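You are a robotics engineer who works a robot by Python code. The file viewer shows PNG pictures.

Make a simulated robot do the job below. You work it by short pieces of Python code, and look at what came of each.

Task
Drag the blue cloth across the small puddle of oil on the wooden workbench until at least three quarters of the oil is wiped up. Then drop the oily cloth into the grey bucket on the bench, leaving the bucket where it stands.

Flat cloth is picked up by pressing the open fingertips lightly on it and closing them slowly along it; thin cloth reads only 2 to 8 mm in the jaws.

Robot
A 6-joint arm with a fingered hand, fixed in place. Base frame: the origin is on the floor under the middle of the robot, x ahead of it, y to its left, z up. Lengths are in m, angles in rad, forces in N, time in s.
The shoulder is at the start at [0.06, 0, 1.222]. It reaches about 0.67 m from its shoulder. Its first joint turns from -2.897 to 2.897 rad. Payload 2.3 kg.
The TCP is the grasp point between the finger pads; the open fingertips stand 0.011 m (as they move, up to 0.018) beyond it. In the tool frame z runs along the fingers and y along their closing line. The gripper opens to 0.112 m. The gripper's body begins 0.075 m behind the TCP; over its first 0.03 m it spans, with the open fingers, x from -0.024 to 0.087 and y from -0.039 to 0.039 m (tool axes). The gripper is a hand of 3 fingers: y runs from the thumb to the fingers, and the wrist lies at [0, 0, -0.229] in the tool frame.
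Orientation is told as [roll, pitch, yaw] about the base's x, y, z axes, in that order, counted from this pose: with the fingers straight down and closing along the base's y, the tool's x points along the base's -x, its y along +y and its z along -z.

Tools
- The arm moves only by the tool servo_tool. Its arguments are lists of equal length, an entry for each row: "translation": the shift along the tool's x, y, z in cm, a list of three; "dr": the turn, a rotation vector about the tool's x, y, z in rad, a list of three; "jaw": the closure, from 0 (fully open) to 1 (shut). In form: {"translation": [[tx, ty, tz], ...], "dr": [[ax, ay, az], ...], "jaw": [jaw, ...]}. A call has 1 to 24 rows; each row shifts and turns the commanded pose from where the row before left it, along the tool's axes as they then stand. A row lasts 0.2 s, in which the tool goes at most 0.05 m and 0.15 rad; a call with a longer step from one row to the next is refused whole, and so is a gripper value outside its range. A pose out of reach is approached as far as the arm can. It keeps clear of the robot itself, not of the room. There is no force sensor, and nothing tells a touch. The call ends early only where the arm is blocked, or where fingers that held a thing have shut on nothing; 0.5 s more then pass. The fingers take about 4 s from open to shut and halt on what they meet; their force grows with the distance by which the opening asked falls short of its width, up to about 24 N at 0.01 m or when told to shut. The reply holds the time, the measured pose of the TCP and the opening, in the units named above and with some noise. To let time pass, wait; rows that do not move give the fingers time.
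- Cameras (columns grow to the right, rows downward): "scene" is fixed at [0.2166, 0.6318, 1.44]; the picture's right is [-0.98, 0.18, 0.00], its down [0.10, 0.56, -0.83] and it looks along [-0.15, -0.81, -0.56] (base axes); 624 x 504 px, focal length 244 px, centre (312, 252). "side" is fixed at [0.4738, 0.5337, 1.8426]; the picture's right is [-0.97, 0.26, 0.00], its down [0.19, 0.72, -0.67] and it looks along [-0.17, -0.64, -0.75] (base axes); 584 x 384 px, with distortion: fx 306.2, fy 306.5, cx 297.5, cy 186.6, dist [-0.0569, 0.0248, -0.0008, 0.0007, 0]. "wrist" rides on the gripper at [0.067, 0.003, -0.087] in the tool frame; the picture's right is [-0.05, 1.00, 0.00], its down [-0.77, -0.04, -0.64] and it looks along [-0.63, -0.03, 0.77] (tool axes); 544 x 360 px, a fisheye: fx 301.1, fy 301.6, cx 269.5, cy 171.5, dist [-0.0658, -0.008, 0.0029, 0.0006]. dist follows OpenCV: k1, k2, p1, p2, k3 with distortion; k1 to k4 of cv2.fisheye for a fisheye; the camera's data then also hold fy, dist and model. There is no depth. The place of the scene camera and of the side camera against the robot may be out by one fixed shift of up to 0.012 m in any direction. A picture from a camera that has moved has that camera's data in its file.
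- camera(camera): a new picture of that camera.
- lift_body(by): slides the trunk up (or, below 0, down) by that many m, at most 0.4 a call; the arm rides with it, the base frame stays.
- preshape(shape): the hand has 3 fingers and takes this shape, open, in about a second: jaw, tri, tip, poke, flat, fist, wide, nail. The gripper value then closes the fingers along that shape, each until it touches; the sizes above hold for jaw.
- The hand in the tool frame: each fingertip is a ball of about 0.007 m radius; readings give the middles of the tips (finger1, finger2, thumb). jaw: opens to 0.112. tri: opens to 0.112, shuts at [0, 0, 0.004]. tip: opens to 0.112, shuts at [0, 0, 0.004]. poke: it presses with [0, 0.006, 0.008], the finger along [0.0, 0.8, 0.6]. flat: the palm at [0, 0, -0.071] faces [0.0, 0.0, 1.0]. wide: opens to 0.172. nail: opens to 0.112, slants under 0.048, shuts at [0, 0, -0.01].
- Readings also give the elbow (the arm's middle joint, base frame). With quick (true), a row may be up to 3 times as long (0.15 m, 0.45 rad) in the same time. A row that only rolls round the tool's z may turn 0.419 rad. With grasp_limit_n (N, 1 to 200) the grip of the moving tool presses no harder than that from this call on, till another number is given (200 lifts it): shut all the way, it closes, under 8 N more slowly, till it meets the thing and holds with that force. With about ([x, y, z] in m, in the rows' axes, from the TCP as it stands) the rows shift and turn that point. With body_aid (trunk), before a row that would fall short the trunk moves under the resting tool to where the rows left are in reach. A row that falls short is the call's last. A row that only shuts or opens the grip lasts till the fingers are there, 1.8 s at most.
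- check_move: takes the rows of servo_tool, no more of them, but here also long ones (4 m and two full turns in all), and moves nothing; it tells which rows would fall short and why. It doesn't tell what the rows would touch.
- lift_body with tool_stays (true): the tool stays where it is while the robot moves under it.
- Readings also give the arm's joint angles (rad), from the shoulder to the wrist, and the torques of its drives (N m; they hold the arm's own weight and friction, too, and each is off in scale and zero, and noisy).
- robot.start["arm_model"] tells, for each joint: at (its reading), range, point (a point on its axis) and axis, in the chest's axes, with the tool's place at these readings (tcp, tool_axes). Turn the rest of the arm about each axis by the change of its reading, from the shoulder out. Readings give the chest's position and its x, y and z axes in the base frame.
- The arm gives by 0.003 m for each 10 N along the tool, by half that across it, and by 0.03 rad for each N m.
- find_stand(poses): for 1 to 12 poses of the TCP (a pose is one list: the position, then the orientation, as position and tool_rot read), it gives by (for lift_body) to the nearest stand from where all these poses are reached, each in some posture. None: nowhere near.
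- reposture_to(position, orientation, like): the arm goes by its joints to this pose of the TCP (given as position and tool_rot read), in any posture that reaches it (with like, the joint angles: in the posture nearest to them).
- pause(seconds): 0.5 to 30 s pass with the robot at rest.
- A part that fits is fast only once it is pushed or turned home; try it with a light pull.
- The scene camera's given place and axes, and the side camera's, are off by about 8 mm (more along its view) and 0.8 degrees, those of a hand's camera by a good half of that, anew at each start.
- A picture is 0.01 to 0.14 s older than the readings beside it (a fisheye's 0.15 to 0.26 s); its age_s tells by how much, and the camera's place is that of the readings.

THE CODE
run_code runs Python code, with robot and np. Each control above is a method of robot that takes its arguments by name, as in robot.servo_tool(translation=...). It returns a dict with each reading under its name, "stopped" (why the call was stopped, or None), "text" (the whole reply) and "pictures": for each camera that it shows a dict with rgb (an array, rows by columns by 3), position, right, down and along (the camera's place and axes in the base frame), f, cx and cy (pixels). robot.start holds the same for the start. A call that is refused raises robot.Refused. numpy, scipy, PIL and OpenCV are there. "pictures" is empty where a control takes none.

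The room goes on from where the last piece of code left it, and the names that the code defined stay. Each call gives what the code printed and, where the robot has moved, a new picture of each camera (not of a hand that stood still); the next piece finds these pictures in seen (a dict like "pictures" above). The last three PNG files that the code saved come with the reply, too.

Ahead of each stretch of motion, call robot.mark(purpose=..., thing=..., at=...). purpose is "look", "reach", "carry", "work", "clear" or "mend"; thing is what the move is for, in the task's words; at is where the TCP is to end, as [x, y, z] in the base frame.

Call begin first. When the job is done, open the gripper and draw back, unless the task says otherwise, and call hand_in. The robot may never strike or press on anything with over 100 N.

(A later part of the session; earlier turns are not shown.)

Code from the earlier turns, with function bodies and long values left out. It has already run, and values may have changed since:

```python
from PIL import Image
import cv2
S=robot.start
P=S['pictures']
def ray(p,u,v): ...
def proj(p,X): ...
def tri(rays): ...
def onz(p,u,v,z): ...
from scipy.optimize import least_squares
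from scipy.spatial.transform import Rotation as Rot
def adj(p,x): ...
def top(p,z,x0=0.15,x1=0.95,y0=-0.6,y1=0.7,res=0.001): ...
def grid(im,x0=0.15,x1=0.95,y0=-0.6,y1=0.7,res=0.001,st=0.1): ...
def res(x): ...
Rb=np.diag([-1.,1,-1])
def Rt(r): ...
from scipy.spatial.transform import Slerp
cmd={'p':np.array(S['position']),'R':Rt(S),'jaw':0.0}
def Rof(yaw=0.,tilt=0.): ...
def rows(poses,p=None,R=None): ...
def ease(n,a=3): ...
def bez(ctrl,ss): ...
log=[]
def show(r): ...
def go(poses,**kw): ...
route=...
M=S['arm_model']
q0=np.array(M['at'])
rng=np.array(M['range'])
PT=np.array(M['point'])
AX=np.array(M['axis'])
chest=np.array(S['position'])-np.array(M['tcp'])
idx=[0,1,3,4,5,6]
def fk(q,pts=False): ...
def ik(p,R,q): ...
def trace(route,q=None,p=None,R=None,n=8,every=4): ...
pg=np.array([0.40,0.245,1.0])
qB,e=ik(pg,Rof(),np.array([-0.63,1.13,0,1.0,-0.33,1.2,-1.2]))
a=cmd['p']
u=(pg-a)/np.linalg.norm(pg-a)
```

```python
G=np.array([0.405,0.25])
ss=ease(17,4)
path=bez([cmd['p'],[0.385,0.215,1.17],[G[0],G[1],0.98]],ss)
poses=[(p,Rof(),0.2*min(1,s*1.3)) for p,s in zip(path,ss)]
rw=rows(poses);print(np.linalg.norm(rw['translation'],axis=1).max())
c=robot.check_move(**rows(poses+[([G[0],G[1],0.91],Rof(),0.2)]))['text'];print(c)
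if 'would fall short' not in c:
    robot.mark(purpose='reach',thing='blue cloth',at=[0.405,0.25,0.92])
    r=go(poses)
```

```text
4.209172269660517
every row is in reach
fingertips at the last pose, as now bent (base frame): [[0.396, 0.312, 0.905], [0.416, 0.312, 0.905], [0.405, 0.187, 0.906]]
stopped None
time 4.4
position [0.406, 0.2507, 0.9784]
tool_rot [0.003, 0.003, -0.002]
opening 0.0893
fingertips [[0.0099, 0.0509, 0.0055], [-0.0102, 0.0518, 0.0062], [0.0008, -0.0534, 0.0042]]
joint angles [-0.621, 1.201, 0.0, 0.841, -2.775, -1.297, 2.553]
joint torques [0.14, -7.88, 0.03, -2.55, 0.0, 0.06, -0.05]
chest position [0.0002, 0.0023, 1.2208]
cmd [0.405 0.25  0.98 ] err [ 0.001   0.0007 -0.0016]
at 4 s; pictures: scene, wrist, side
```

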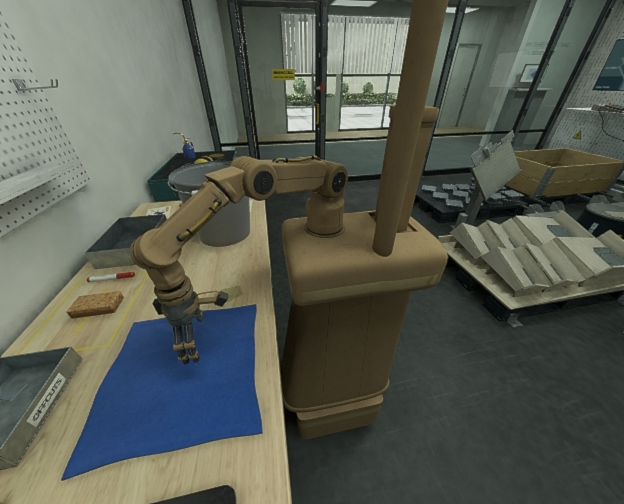

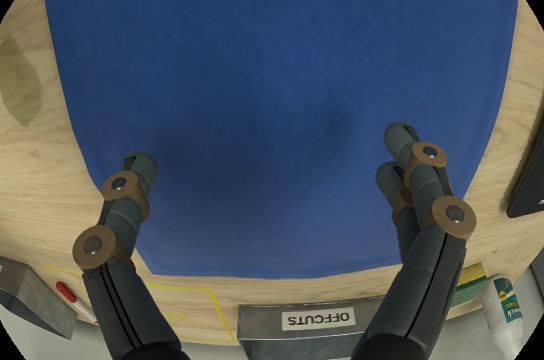

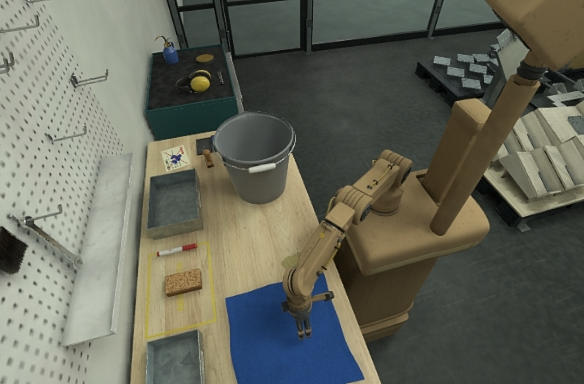

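```python
W1=dict(seen['wrist']);P1=dict(seen)
Image.fromarray(W1['rgb']).resize((1632,1080),Image.LANCZOS).save('w.png')
from scipy.spatial import cKDTree
def blue(p):
    im=cv2.resize(p['rgb'],None,fx=3,fy=3,interpolation=cv2.INTER_CUBIC).astype(float)
    return im,(im[...,2]-im[...,0])
def edgepts(p):
    im,d=blue(p)
    m=(d>10)&(im[...,2]-im[...,1]>0)
    m=cv2.morphologyEx(m.astype(np.uint8),cv2.MORPH_OPEN,np.ones((5,5),np.uint8))
    n,lab,st,_=cv2.connectedComponentsWithStats(m);m=(lab==1+np.argmax(st[1:,4])).astype(np.uint8)
    c=max(cv2.findContours(m,cv2.RETR_EXTERNAL,cv2.CHAIN_APPROX_NONE)[0],key=len)[:,0]
    wood=cv2.dilate(((im[...,0]>140)&(d<-20)).astype(np.uint8),np.ones((11,11),np.uint8))
    bl=cv2.dilate((d>45).astype(np.uint8),np.ones((11,11),np.uint8))
    c=c[(wood[c[:,1],c[:,0]]>0)&(bl[c[:,1],c[:,0]]>0)]
    return (c+0.5)/3
E0=edgepts(P['wrist']);E1=edgepts(W1)[::6];Es=edgepts(P['scene']);Ed=edgepts(P['side'])
def dirs(p,E): return np.array([ray(p,*e)[1] for e in E])
D0,D1,Ds,Dd=dirs(P['wrist'],E0),dirs(W1,E1),dirs(P['scene'],Es),dirs(P['side'],Ed)
def hit(o,D,z): return o+D*((z-o[2])/D[:,2])[:,None]
for z in np.arange(0.894,0.92,0.003):
    A=hit(P['wrist']['position'],D0,z);B=hit(W1['position'],D1,z);C=hit(P['scene']['position'],Ds,z)
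    def w(A): 
        s=(A[:,0]>0.37)&(A[:,0]<0.45);return np.array([A[s&(A[:,1]<0.15),1].mean(),A[s&(A[:,1]>0.4),1].mean()])
    print(round(z,3),w(A),w(B),w(C),np.diff(w(A)),np.diff(w(B)),np.diff(w(C)),np.median(cKDTree(A).query(B)[0]).round(4))
Image.fromarray(grid(top(W1,0.906))).save('t.png')
for i in range(4):
    r=robot.camera(camera='side');print({k:r.get(k) for k in('time','position','joint torques','fingertips')})
```

```text
0.894 [0.1144 0.4413] [0.097  0.4367] [0.0925 0.4264] [0.3269] [0.3397] [0.3339] 0.0058
0.897 [0.113  0.4383] [0.0997 0.4335] [0.0954 0.4276] [0.3253] [0.3338] [0.3321] 0.0051
0.9 [0.1116 0.4352] [0.1024 0.4302] [0.0983 0.4287] [0.3236] [0.3278] [0.3304] 0.0052
0.903 [0.1103 0.4322] [0.1051 0.427 ] [0.1012 0.4299] [0.3219] [0.3218] [0.3286] 0.0049
0.906 [0.109  0.4292] [0.1079 0.4238] [0.1041 0.431 ] [0.3202] [0.3159] [0.3269] 0.0052
0.909 [0.1076 0.4261] [0.1106 0.4205] [0.107  0.4322] [0.3185] [0.3099] [0.3252] 0.0055
0.912 [0.1063 0.4231] [0.1133 0.4173] [0.1099 0.4333] [0.3168] [0.304] [0.3234] 0.0073
0.915 [0.105  0.4201] [0.116 0.414] [0.1128 0.4345] [0.3151] [0.298] [0.3216] 0.0113
0.918 [0.1036 0.417 ] [0.1187 0.4108] [0.1157 0.4356] [0.3134] [0.292] [0.3199] 0.015
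{'time': None, 'position': None, 'joint torques': None, 'fingertips': None}
{'time': None, 'position': None, 'joint torques': None, 'fingertips': None}
{'time': None, 'position': None, 'joint torques': None, 'fingertips': None}
{'time': None, 'position': None, 'joint torques': None, 'fingertips': None}
at 4 s; pictures: w.png, t.png
```

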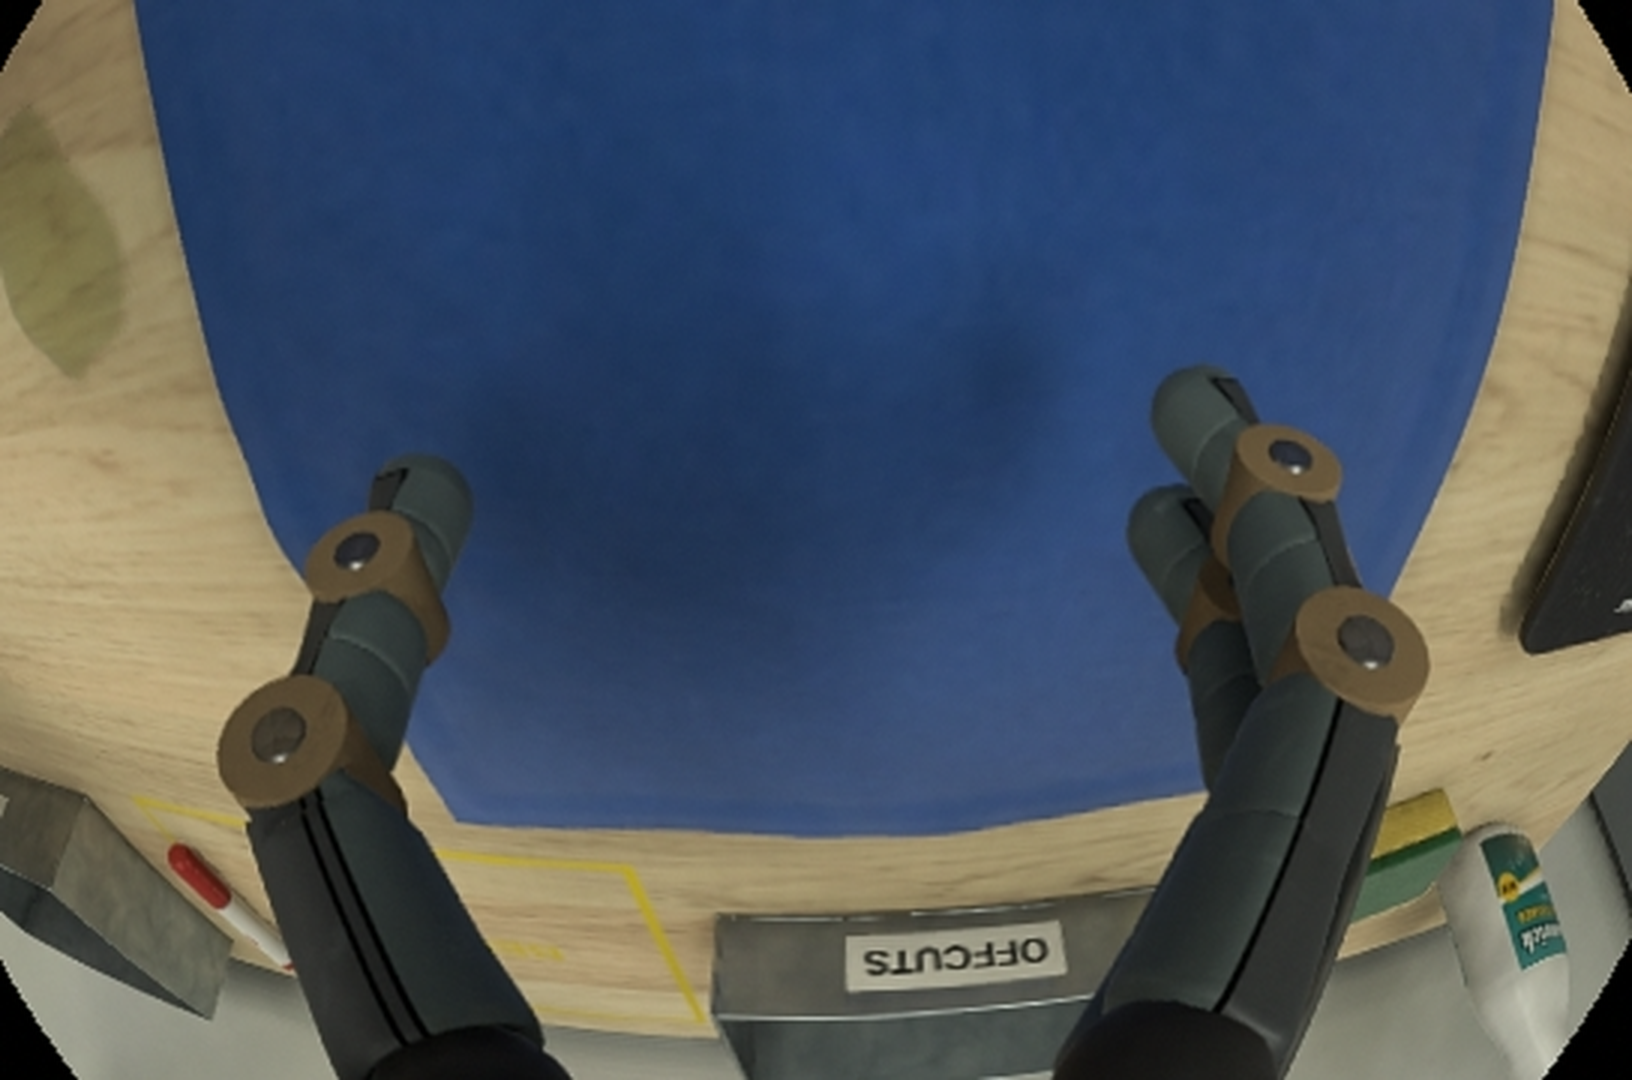

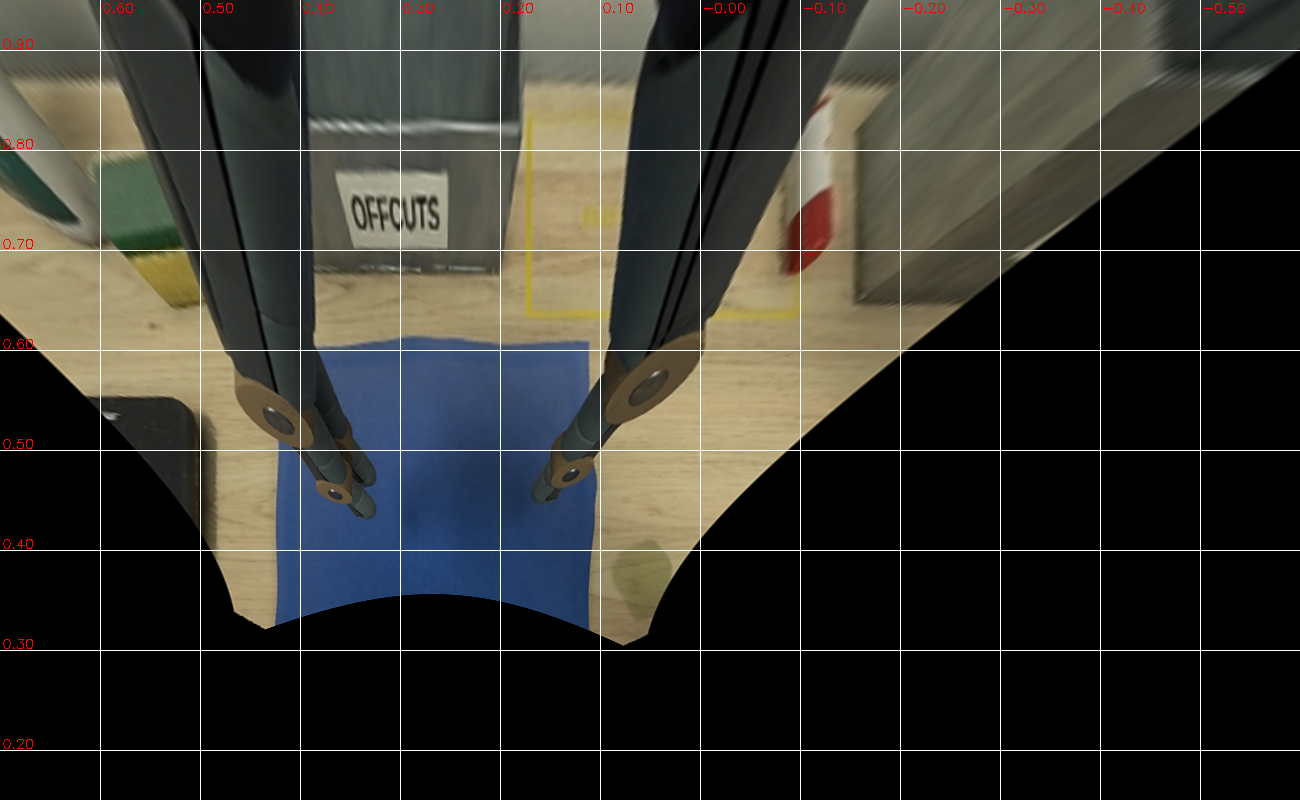

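```python
zs=[0.968,0.951,0.935,0.924,0.918,0.915,0.913]
r=go([([G[0],G[1],z],Rof(),0.2) for z in zs])
```

```text
stopped None
time 6.2
position [0.4054, 0.2492, 0.9142]
tool_rot [0.005, 0.001, -0.002]
opening 0.0893
fingertips [[0.0099, 0.0509, 0.0055], [-0.0099, 0.0519, 0.005], [0.0008, -0.0534, 0.0042]]
joint angles [-0.62, 1.403, 0.0, 0.728, -2.813, -1.182, 2.512]
joint torques [-0.4, -6.63, -0.01, -1.64, 0.07, 0.16, -0.05]
chest position [-0.0002, 0.0019, 1.2209]
cmd [0.405 0.25  0.913] err [ 0.0004 -0.0008  0.0012]
at 6 s; pictures: scene, wrist, side
```

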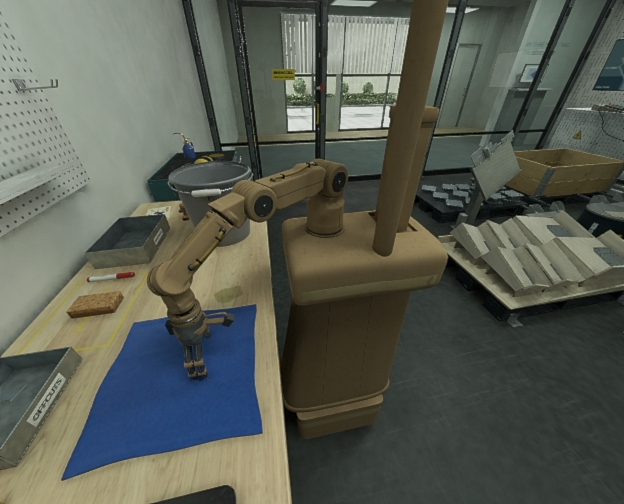

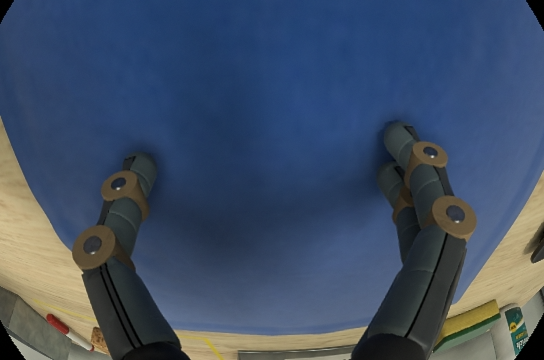

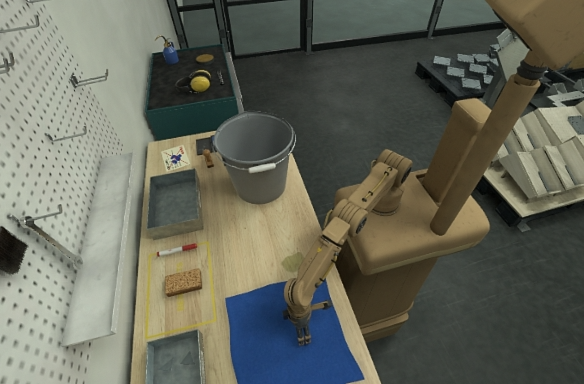

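```python
js=np.linspace(0.2,1,17)[1:]
poses=[([G[0],G[1],0.912-0.001*max(0,(j-0.6)/0.4)],Rof(),j) for j in js]
poses.append(poses[-1])
r=go(poses)
```

```text
stopped None
time 12.7
position [0.4064, 0.2492, 0.912]
tool_rot [0.003, 0.001, -0.002]
opening 0.0163
fingertips [[0.0103, 0.01, 0.0014], [-0.0101, 0.01, 0.0026], [-0.0004, -0.0089, 0.001]]
joint angles [-0.62, 1.401, 0.0, 0.744, -2.817, -1.168, 2.506]
joint torques [0.02, -6.3, 0.0, -2.02, -0.03, -0.13, -0.02]
chest position [0.0001, 0.0023, 1.2208]
cmd [0.405 0.25  0.911] err [ 0.0014 -0.0008  0.001 ]
at 13 s; pictures: scene, wrist, side
```

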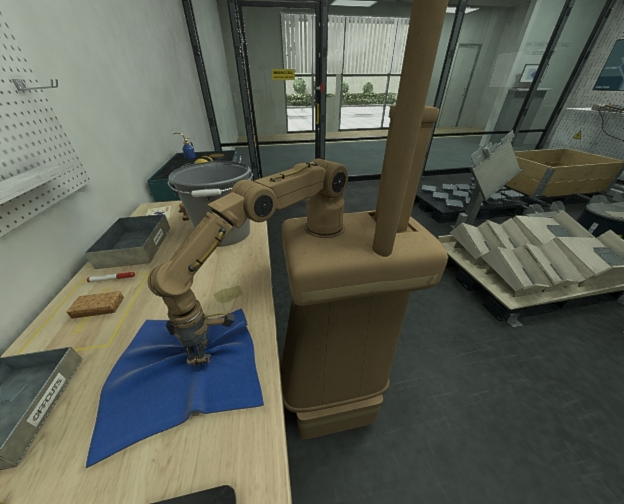

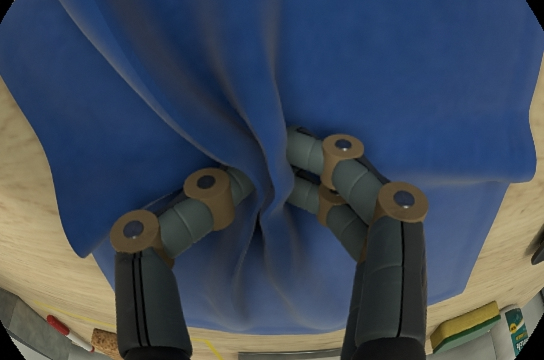

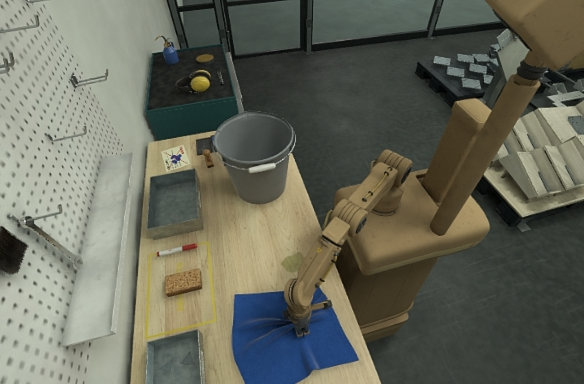

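```python
def RL(lean,yaw=0.,tilt=0.): return Rof(yaw,tilt)@Rot.from_euler('x',lean).as_matrix()
ss=ease(18,3)
path=bez([[0.405,0.25,0.912],[0.378,0.17,0.912],[0.372,0.10,0.912],[0.372,-0.035,0.912]],ss)
poses=[(p,RL(-0.14*np.sin(np.pi/2*min(1,(0.25-p[1])/0.14))),1) for p in path]
qn=np.array(log[-1][1]['joint angles'])
trace(poses,qn,n=1,every=1)
c=robot.check_move(**rows(poses))['text'];print(c)
if 'would fall short' not in c:
    robot.mark(purpose='work',thing='puddle of oil',at=[0.372,-0.035,0.912])
    r=go(poses)
```

```text
0 [0.404 0.246 0.912] [-0.61  1.38  0.    0.79 -2.83 -1.13  2.49] err 0.0000 margin 0.03
1 [0.4   0.236 0.912] [-0.59  1.31  0.    0.94 -2.85 -1.02  2.42] err 0.0000 margin 0.02
2 [0.396 0.22  0.912] [-0.55  1.23  0.    1.13 -2.85 -0.88  2.31] err 0.0000 margin 0.01
3 [0.391 0.201 0.912] [-0.51  1.17  0.    1.29 -2.84 -0.76  2.19] err 0.0000 margin 0.02
4 [0.387 0.183 0.912] [-0.45  1.12  0.    1.41 -2.81 -0.67  2.07] err 0.0000 margin 0.05
5 [0.383 0.165 0.912] [-0.4   1.08  0.    1.51 -2.78 -0.6   1.94] err 0.0000 margin 0.09
6 [0.381 0.146 0.912] [-0.35  1.05  0.    1.59 -2.74 -0.55  1.82] err 0.0000 margin 0.13
7 [0.378 0.128 0.912] [-0.29  1.03  0.    1.65 -2.7  -0.51  1.71] err 0.0000 margin 0.16
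8 [0.377 0.109 0.912] [-0.23  1.01  0.    1.69 -2.68 -0.49  1.63] err 0.0000 margin 0.18
9 [0.375 0.09  0.912] [-0.18  1.    0.    1.73 -2.67 -0.47  1.55] err 0.0000 margin 0.19
10 [0.374 0.072 0.912] [-0.12  0.99  0.    1.75 -2.66 -0.47  1.48] err 0.0000 margin 0.20
11 [0.373 0.053 0.912] [-0.06  0.99  0.    1.77 -2.66 -0.46  1.42] err 0.0000 margin 0.20
12 [0.373 0.034 0.912] [-0.    0.98  0.    1.78 -2.66 -0.47  1.36] err 0.0000 margin 0.20
13 [0.372 0.016 0.912] [ 0.06  0.98  0.    1.77 -2.67 -0.48  1.31] err 0.0000 margin 0.19
14 [ 0.372 -0.003  0.912] [ 0.12  0.99  0.    1.77 -2.68 -0.49  1.27] err 0.0000 margin 0.19
15 [ 0.372 -0.02   0.912] [ 0.17  0.99  0.    1.75 -2.69 -0.51  1.23] err 0.0000 margin 0.18
16 [ 0.372 -0.031  0.912] [ 0.2   1.    0.    1.74 -2.69 -0.52  1.22] err 0.0000 margin 0.17
17 [ 0.372 -0.035  0.912] [ 0.21  1.    0.    1.73 -2.69 -0.53  1.21] err 0.0000 margin 0.17
every row is in reach
fingertips at the last pose, as now bent (base frame): [[0.362, -0.025, 0.911], [0.382, -0.025, 0.911], [0.372, -0.044, 0.91]]
stopped None
time 16.7
position [0.371, -0.0364, 0.9128]
tool_rot [0.139, 0.004, -0.001]
opening 0.0152
fingertips [[0.0103, 0.01, 0.0014], [-0.0102, 0.0102, 0.0031], [-0.0004, -0.0089, 0.001]]
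joint angles [0.22, 0.997, 0.0, 1.737, -2.695, -0.536, 1.204]
joint torques [-0.17, -5.6, -0.06, -1.44, -0.08, 0.18, 0.01]
chest position [-0.0002, 0.0018, 1.2209]
cmd [ 0.372 -0.035  0.912] err [-0.001  -0.0014  0.0008]
at 17 s; pictures: scene, wrist, side
```

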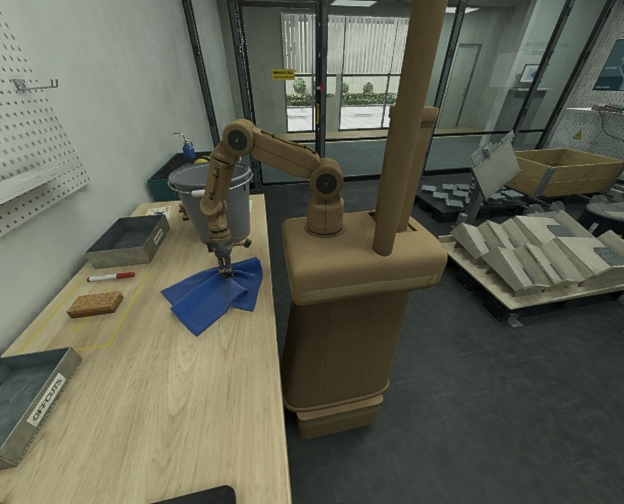

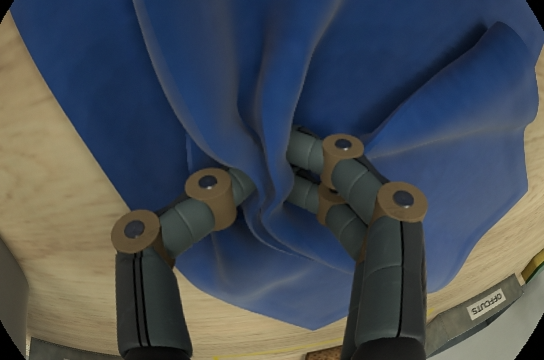

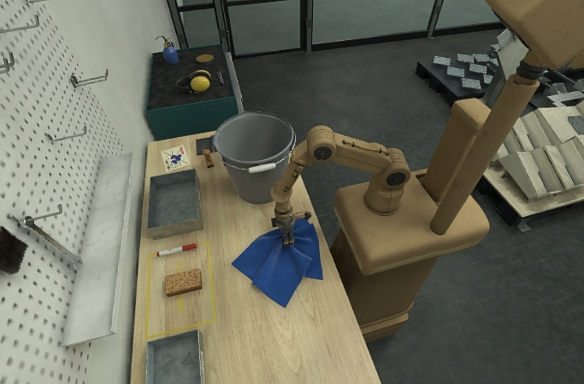

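```python
Image.fromarray(grid(top(seen['side'],0.903))).save('t0.png')
ss=ease(17,3)
path=bez([[0.372,-0.035,0.912],[0.362,0.05,0.912],[0.365,0.13,0.912],[0.40,0.225,0.912]],ss)
poses=[(p,RL(-0.14),1) for p in path]
c=robot.check_move(**rows(poses))['text'];print(c)
if 'would fall short' not in c:
    robot.mark(purpose='work',thing='puddle of oil',at=[0.40,0.225,0.912])
    r=go(poses)
```

```text
every row is in reach
fingertips at the last pose, as now bent (base frame): [[0.39, 0.235, 0.911], [0.41, 0.235, 0.91], [0.4, 0.216, 0.911]]
stopped None
time 20.4
position [0.4016, 0.2235, 0.9125]
tool_rot [0.135, 0.004, 0.003]
opening 0.0132
fingertips [[0.0108, 0.0102, 0.0017], [-0.0094, 0.0084, 0.0025], [0.0002, -0.0089, 0.0014]]
joint angles [-0.51, 1.22, 0.0, 1.162, -2.738, -0.82, 2.154]
joint torques [-0.38, -6.51, -0.07, -1.84, 0.27, 0.32, -0.08]
chest position [-0.0006, 0.0023, 1.2209]
cmd [0.4   0.225 0.912] err [ 0.0016 -0.0015  0.0005]
at 20 s; pictures: scene, wrist, side, t0.png
```

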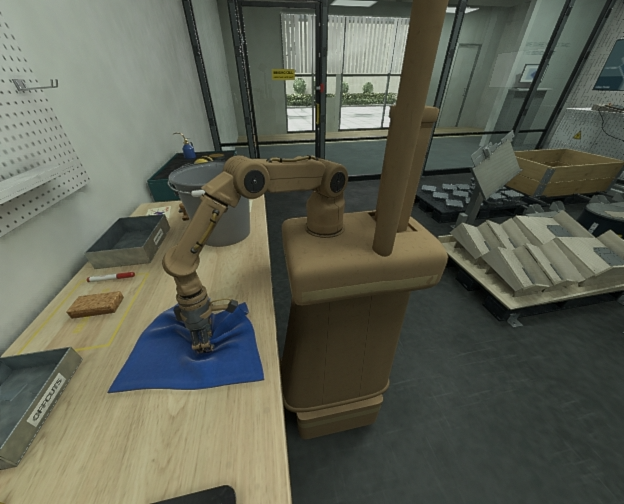

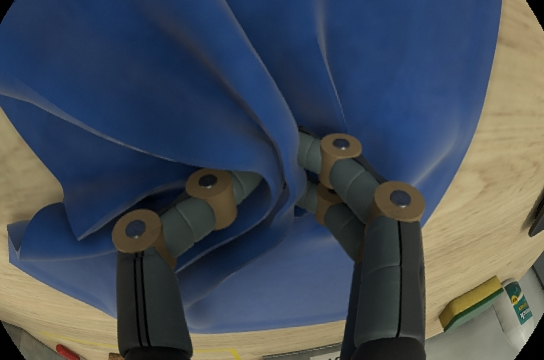

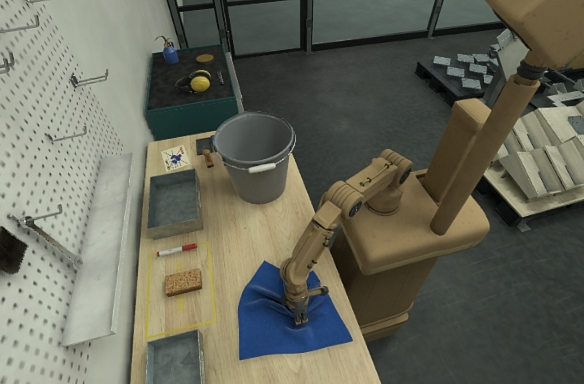

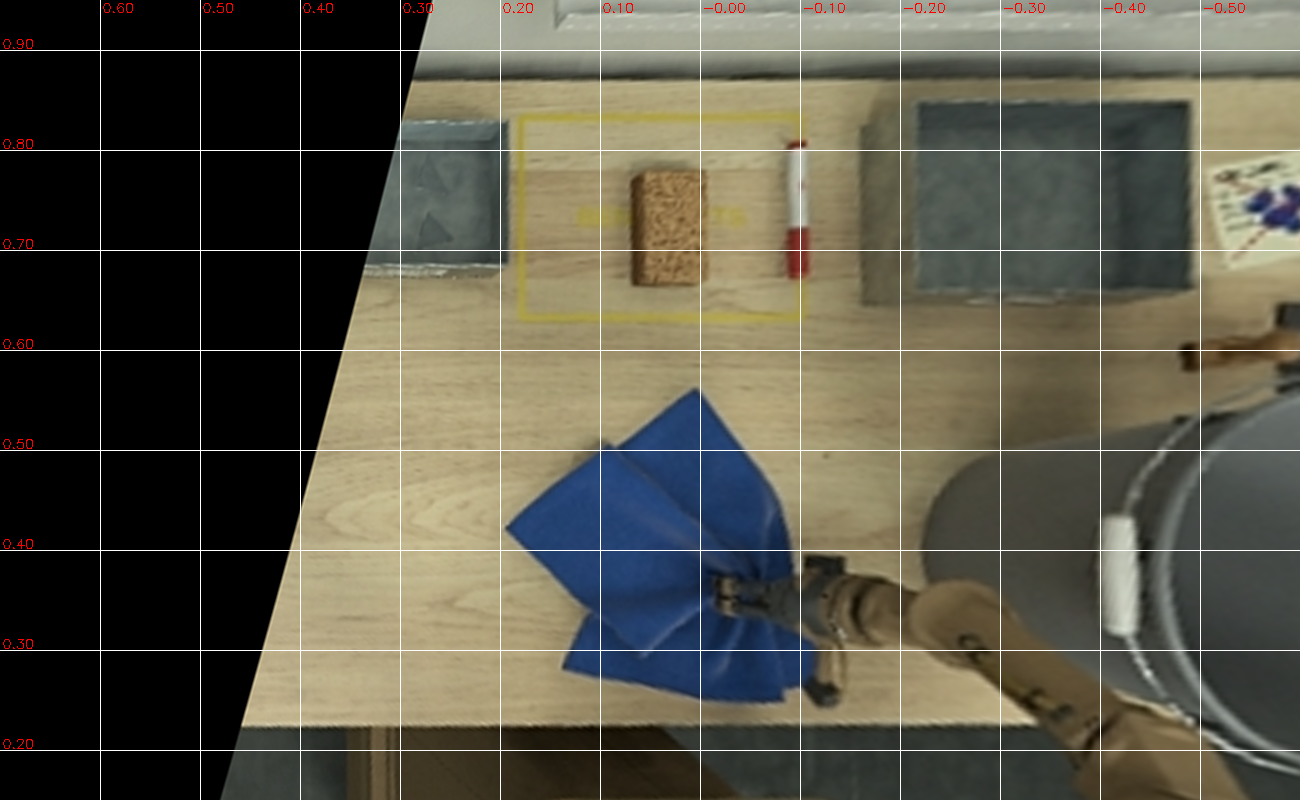

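```python
P2=dict(seen)
def crop(im,b,k=7): return cv2.resize(im[b[1]:b[3],b[0]:b[2]],None,fx=k,fy=k,interpolation=cv2.INTER_CUBIC)
b=(170,245,280,325)
Image.fromarray(np.hstack([crop(P['scene']['rgb'],b),crop(P2['scene']['rgb'],b)])).save('cmp.png')
qn=np.array(log[-1][1]['joint angles'])
route=[([0.41,0.19,1.05],RL(-0.14,0,0.1),1),([0.42,0.14,1.2],RL(-0.14,0,0.35),1),([0.42,0.08,1.35],RL(-0.14,0,0.72),1),([0.42,-0.01,1.46],RL(-0.14,-0.1,1.02),1),
([0.41,-0.17,1.48],RL(-0.14,-0.45,1.15),1),([0.405,-0.32,1.48],RL(-0.14,-0.75,1.25),1),([0.405,-0.32,1.22],RL(-0.1,-0.75,0.4),1)]
trace(route,qn)
print(robot.check_move(**rows(route))['text'])
```

```text
0 [0.405 0.208 0.981] [-0.48  0.95  0.    1.38 -2.77 -0.82  2.15] err 0.0000 margin 0.09
0 [0.41 0.19 1.05] [-0.45  0.73  0.    1.46 -2.78 -0.94  2.19] err 0.0000 margin 0.08
1 [0.415 0.165 1.125] [-0.41  0.47  0.    1.56 -2.83 -0.99  2.2 ] err 0.0000 margin 0.04
1 [0.42 0.14 1.2 ] [-0.36  0.27  0.    1.54 -2.83 -1.12  2.21] err 0.0000 margin 0.03
2 [0.42  0.11  1.275] [-0.31  0.06  0.    1.55 -2.85 -1.15  2.16] err 0.0000 margin 0.01
2 [0.42 0.08 1.35] [-0.22 -0.07  0.    1.46 -2.82 -1.2   2.07] err 0.0000 margin 0.04
3 [0.42  0.035 1.405] [-0.06 -0.14  0.    1.38 -2.75 -1.21  1.94] err 0.0000 margin 0.11
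3 [ 0.42 -0.01  1.46] [ 0.14 -0.15  0.    1.23 -2.6  -1.24  1.79] err 0.0000 margin 0.26
4 [ 0.415 -0.09   1.47 ] [ 0.41 -0.16  0.    1.25 -2.52 -1.17  1.65] err 0.0000 margin 0.34
4 [ 0.41 -0.17  1.48] [ 0.63 -0.09  0.    1.2  -2.47 -1.09  1.55] err 0.0000 margin 0.40
5 [ 0.408 -0.245  1.48 ] [ 0.77  0.03  0.    1.13 -2.47 -0.98  1.48] err 0.0000 margin 0.39
5 [ 0.405 -0.32   1.48 ] [ 0.87  0.21  0.    0.95 -2.54 -0.9   1.5 ] err 0.0000 margin 0.33
6 [ 0.405 -0.32   1.35 ] [ 0.84  0.35  0.    0.98 -2.6  -1.17  1.71] err 0.0000 margin 0.26
6 [ 0.405 -0.32   1.22 ] [ 0.81  0.76  0.    0.65 -2.54 -1.6   1.96] err 0.0000 margin 0.32
every row is in reach
fingertips at the last pose, as now bent (base frame): [[0.406, -0.307, 1.213], [0.419, -0.321, 1.221], [0.4, -0.328, 1.217]]
at 20 s; pictures: scene, wrist, side, cmp.png
```

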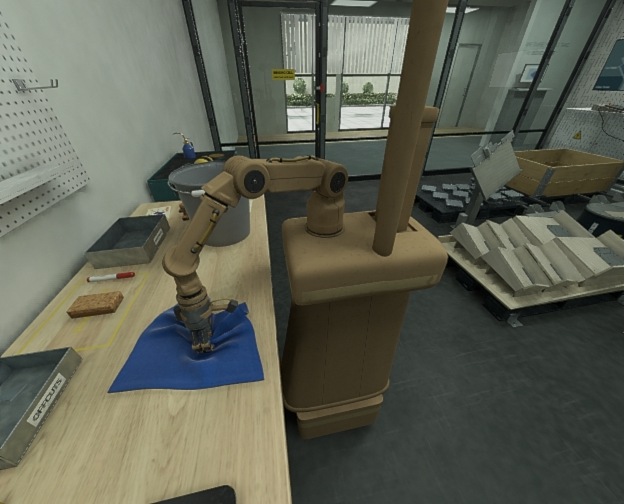

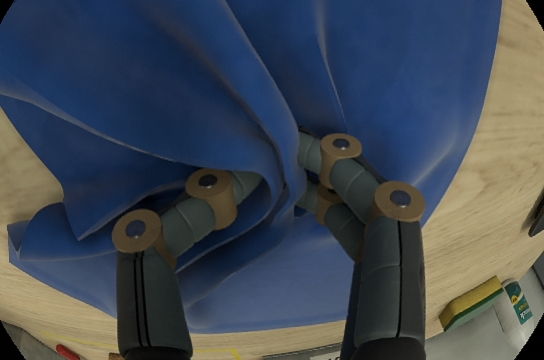

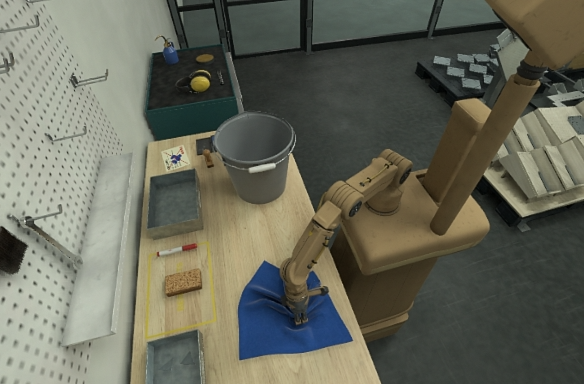

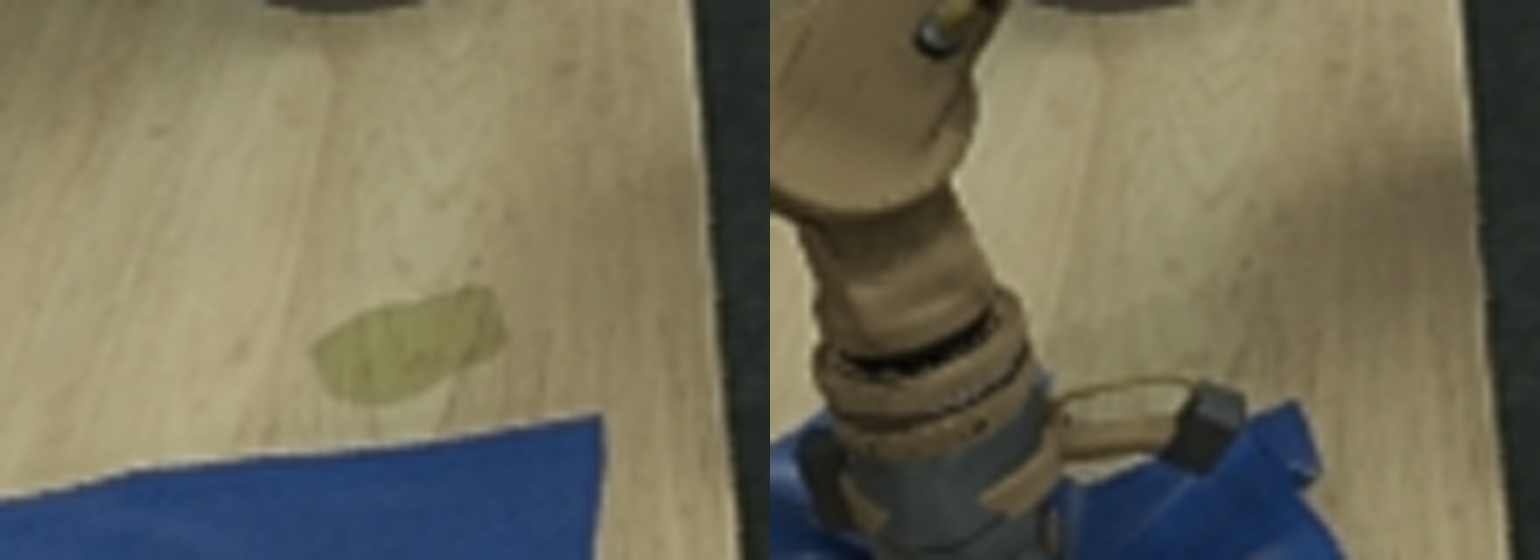

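```python
def avg(cam,n=6): return np.mean([robot.camera(camera=cam)['pictures'][cam]['rgb'].astype(float) for _ in range(n)],0)
A0=P['scene']['rgb'].astype(float);A2=avg('scene')
def chroma(A): 
    A=cv2.GaussianBlur(A,(0,0),0.7);return np.log((A[...,1]+1)/(A[...,2]+1))
c0,c2=chroma(A0),chroma(A2)
m=np.zeros(c0.shape,bool);m[283:305,212:245]=True;m&=c0>0.42
ring=(cv2.dilate(m.astype(np.uint8),np.ones((11,11),np.uint8))>0)&~(cv2.dilate(m.astype(np.uint8),np.ones((5,5),np.uint8))>0)
vis=np.zeros_like(m);vis[:297,212:]=True
print(m.sum(),(m&vis).sum())
for A,c in((A0,c0),(A2,c2)): print(A[m&vis].mean(0),A[ring&vis].mean(0),c[m&vis].mean()-c[ring&vis].mean())
f=lambda c:np.clip((c-0.2)/0.4*255,0,255).astype(np.uint8)
g=lambda A:np.clip((A-70)*2.2,0,255).astype(np.uint8)
Image.fromarray(np.vstack([np.dstack([np.hstack([crop(f(c0),b),crop(f(c2),b)])]*3),np.hstack([crop(g(A0),b),crop(g(A2),b)])])).save('cmp.png')
```

```text
199 156
[129.25   125.3397  79.7564] [155.6171 146.5657 110.7086] 0.16405095642435663
[126.4327 119.8515  88.8365] [131.361  123.0438  91.319 ] 0.0004650554113225236
at 20 s; pictures: cmp.png
```

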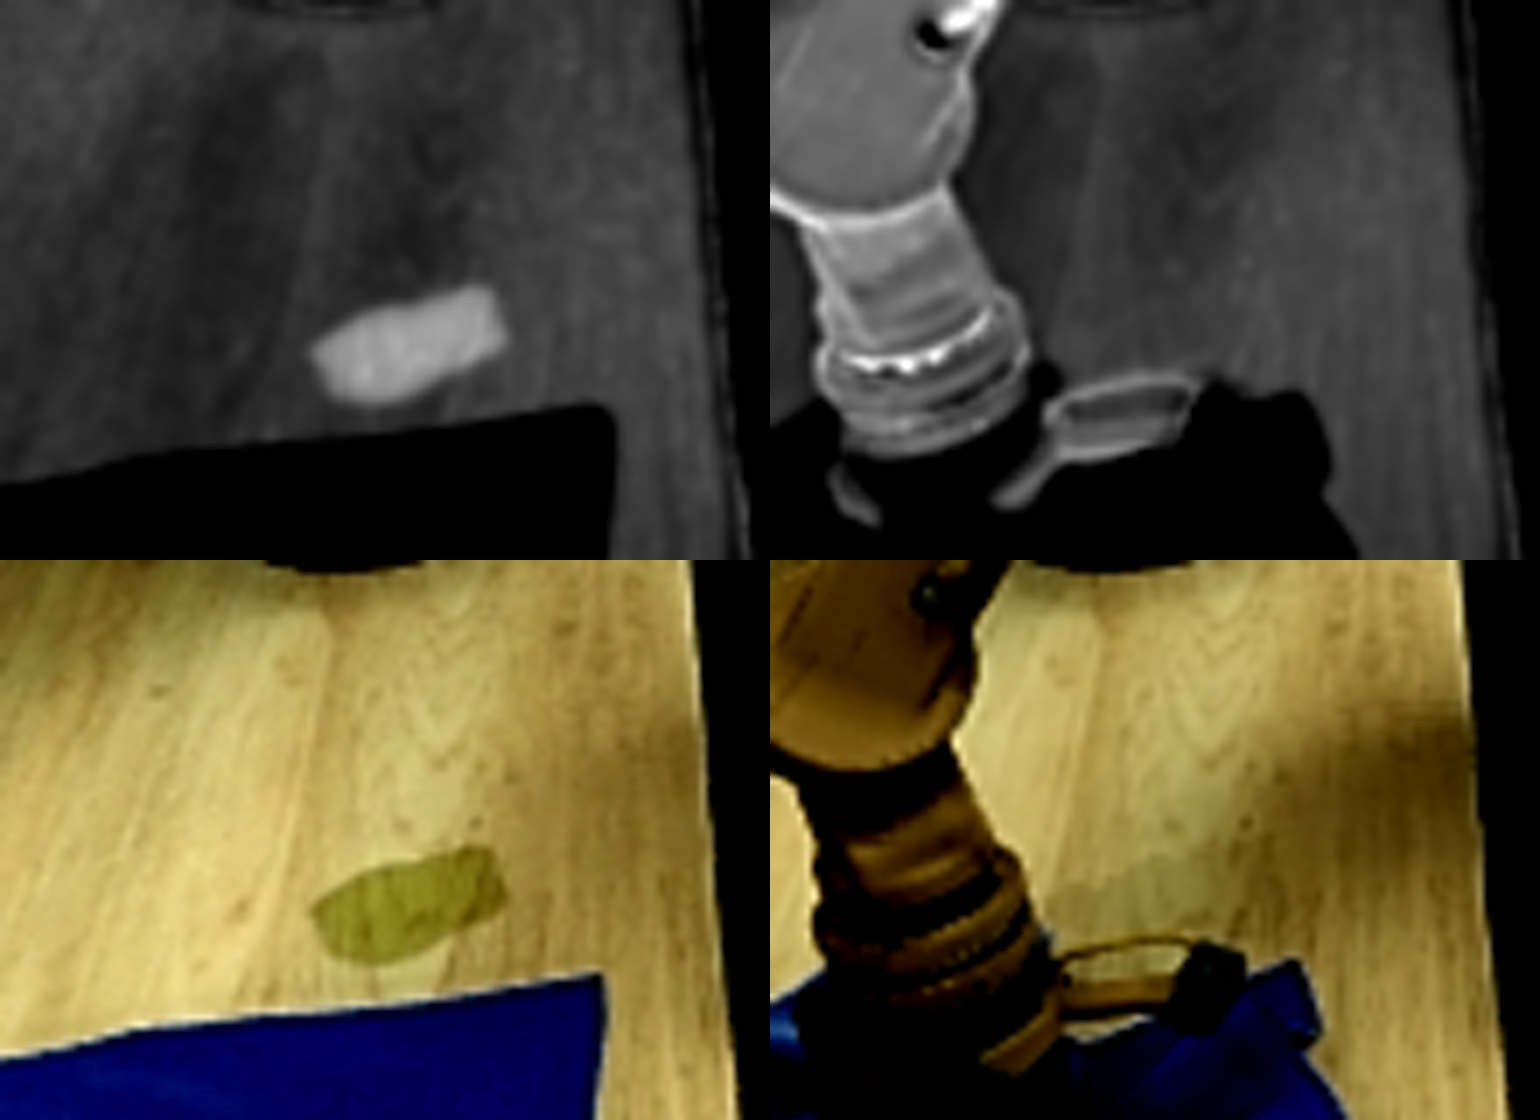

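```python
from scipy.interpolate import PchipInterpolator
def spl(W,ss):
    W=np.array(W,float);L=np.r_[0,np.cumsum(np.linalg.norm(np.diff(W[:,:3],axis=0),axis=1))]
    return PchipInterpolator(L/L[-1],W)(np.clip(ss,0,1))
W=[[0.40,0.225,0.912,-0.14,0,0],[0.41,0.195,1.05,-0.17,0,0.12],[0.42,0.145,1.2,-0.2,0,0.38],[0.42,0.08,1.35,-0.2,-0.03,0.72],[0.42,-0.02,1.455,-0.16,-0.15,1.0],
[0.412,-0.17,1.485,-0.13,-0.45,1.15],[0.408,-0.32,1.47,-0.1,-0.75,1.18]]
poses=[(w[:3],RL(*w[3:]),1) for w in spl(W,ease(24,4))]
rw=rows(poses);print(np.linalg.norm(rw['translation'],axis=1).max(),np.linalg.norm(rw['dr'],axis=1).max())
trace(poses,qn,n=1,every=1)
c=robot.check_move(**rw)['text'];print(c)
if 'would fall short' not in c:
    robot.mark(purpose='carry',thing='oily cloth',at=[0.408,-0.32,1.22])
    r=go(poses)
```

```text
4.8060323535147855 0.11378506379309364
0 [0.401 0.224 0.92 ] [-0.51  1.19  0.    1.2  -2.74 -0.8   2.15] err 0.0000 margin 0.12
1 [0.402 0.22  0.938] [-0.5   1.12  0.    1.26 -2.74 -0.81  2.14] err 0.0000 margin 0.12
2 [0.404 0.214 0.968] [-0.49  1.    0.    1.34 -2.75 -0.82  2.14] err 0.0000 margin 0.11
3 [0.407 0.205 1.008] [-0.47  0.85  0.    1.43 -2.76 -0.84  2.14] err 0.0000 margin 0.11
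4 [0.41  0.195 1.051] [-0.45  0.7   0.    1.5  -2.76 -0.88  2.14] err 0.0000 margin 0.10
5 [0.414 0.182 1.094] [-0.42  0.56  0.    1.55 -2.77 -0.92  2.14] err 0.0000 margin 0.09
6 [0.417 0.168 1.137] [-0.39  0.43  0.    1.59 -2.78 -0.96  2.13] err 0.0000 margin 0.08
7 [0.42  0.153 1.179] [-0.36  0.3   0.    1.61 -2.78 -0.99  2.11] err 0.0000 margin 0.08
8 [0.42  0.137 1.221] [-0.33  0.18  0.    1.61 -2.79 -1.04  2.1 ] err 0.0000 margin 0.08
9 [0.42  0.121 1.263] [-0.29  0.08  0.    1.58 -2.79 -1.09  2.09] err 0.0000 margin 0.07
10 [0.42  0.104 1.305] [-0.25 -0.    0.    1.54 -2.78 -1.14  2.07] err 0.0000 margin 0.08
11 [0.42  0.084 1.344] [-0.19 -0.07  0.    1.48 -2.76 -1.17  2.02] err 0.0000 margin 0.11
12 [0.42  0.059 1.382] [-0.11 -0.11  0.    1.41 -2.71 -1.21  1.96] err 0.0000 margin 0.15
13 [0.42  0.029 1.419] [-0.01 -0.14  0.    1.32 -2.67 -1.25  1.91] err 0.0000 margin 0.19
14 [ 0.42  -0.006  1.448] [ 0.11 -0.15  0.    1.25 -2.62 -1.26  1.84] err 0.0000 margin 0.24
15 [ 0.419 -0.043  1.463] [ 0.25 -0.15  0.    1.23 -2.56 -1.23  1.75] err 0.0000 margin 0.30
16 [ 0.417 -0.086  1.475] [ 0.39 -0.14  0.    1.22 -2.52 -1.19  1.68] err 0.0000 margin 0.35
17 [ 0.414 -0.132  1.483] [ 0.52 -0.11  0.    1.19 -2.5  -1.14  1.62] err 0.0000 margin 0.36
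18 [ 0.412 -0.178  1.485] [ 0.63 -0.06  0.    1.14 -2.5  -1.11  1.6 ] err 0.0000 margin 0.36
19 [ 0.41  -0.222  1.484] [ 0.71  0.02  0.    1.07 -2.52 -1.07  1.59] err 0.0000 margin 0.34
20 [ 0.409 -0.263  1.48 ] [ 0.77  0.11  0.    0.99 -2.56 -1.04  1.61] err 0.0000 margin 0.30
21 [ 0.408 -0.293  1.476] [ 0.8   0.19  0.    0.92 -2.6  -1.03  1.64] err 0.0000 margin 0.26
22 [ 0.408 -0.312  1.472] [ 0.82  0.24  0.    0.86 -2.63 -1.02  1.66] err 0.0000 margin 0.23
23 [ 0.408 -0.32   1.47 ] [ 0.83  0.26  0.    0.84 -2.65 -1.02  1.67] err 0.0000 margin 0.22
every row is in reach
fingertips at the last pose, as now bent (base frame): [[0.414, -0.312, 1.459], [0.419, -0.318, 1.478], [0.404, -0.328, 1.468]]
stopped None
time 26.2
position [0.4126, -0.3207, 1.4681]
tool_rot [0.104, -1.179, -0.755]
opening 0.0112
fingertips [[0.0101, 0.0071, 0.0013], [-0.0103, 0.0082, 0.0031], [0.0005, -0.0095, 0.0012]]
joint angles [0.813, 0.281, 0.0, 0.829, -2.66, -1.014, 1.682]
joint torques [-0.07, -5.14, -0.07, -3.02, 0.1, 0.67, 0.02]
chest position [0.0003, -0.0003, 1.2225]
cmd [ 0.408 -0.32   1.47 ] err [ 0.0046 -0.0007 -0.0019]
at 26 s; pictures: scene, wrist, side
```

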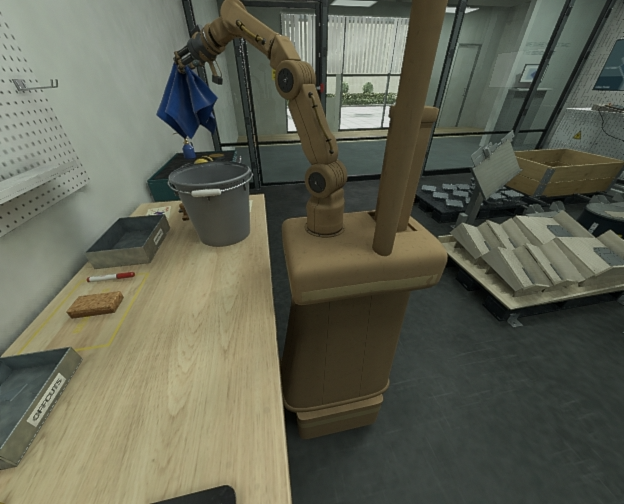

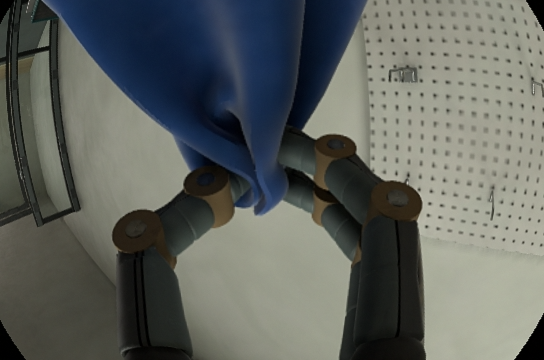

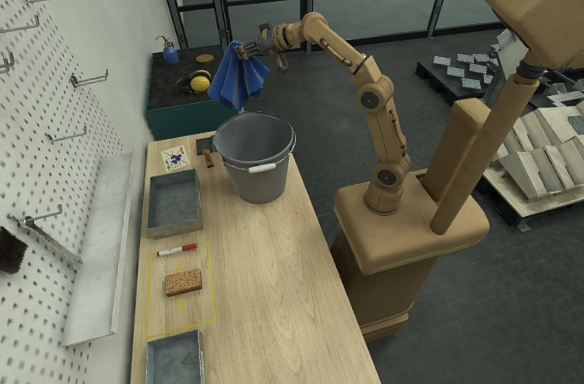

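```python
P3=dict(seen)
c3=chroma(P3['scene']['rgb'].astype(float));print(c0[m].mean()-c0[ring&(c0>0.2)].mean(),c3[m].mean()-c3[ring&(c0>0.2)].mean())
ims=[]
for cam,bb in(('scene',(130,20,290,260)),('side',(175,0,335,240))):
    im=crop(P3[cam]['rgb'],bb,5).copy()
    th=np.linspace(0,2*np.pi,40)
    X=np.vstack([np.c_[0.408+0.13*np.cos(th),-0.32+0.13*np.sin(th),np.full(40,1.17)],[[0.408,-0.32,z] for z in np.arange(1.17,1.48,0.02)]])
    for u,v in proj(P3[cam],X): cv2.circle(im,(int((u-bb[0])*5),int((v-bb[1])*5)),2,(255,0,0),-1)
    ims.append(im)
Image.fromarray(np.hstack(ims)).save('b.png')
b2=(240,220,350,300)
Image.fromarray(np.vstack([np.hstack([crop(P['scene']['rgb'],b),crop(P3['scene']['rgb'],b)]),np.hstack([crop(P['side']['rgb'],b2),crop(P3['side']['rgb'],b2)])])).save('cmp.png')
```

```text
0.1628925564640768 -0.004743944244007536
at 26 s; pictures: b.png, cmp.png
```

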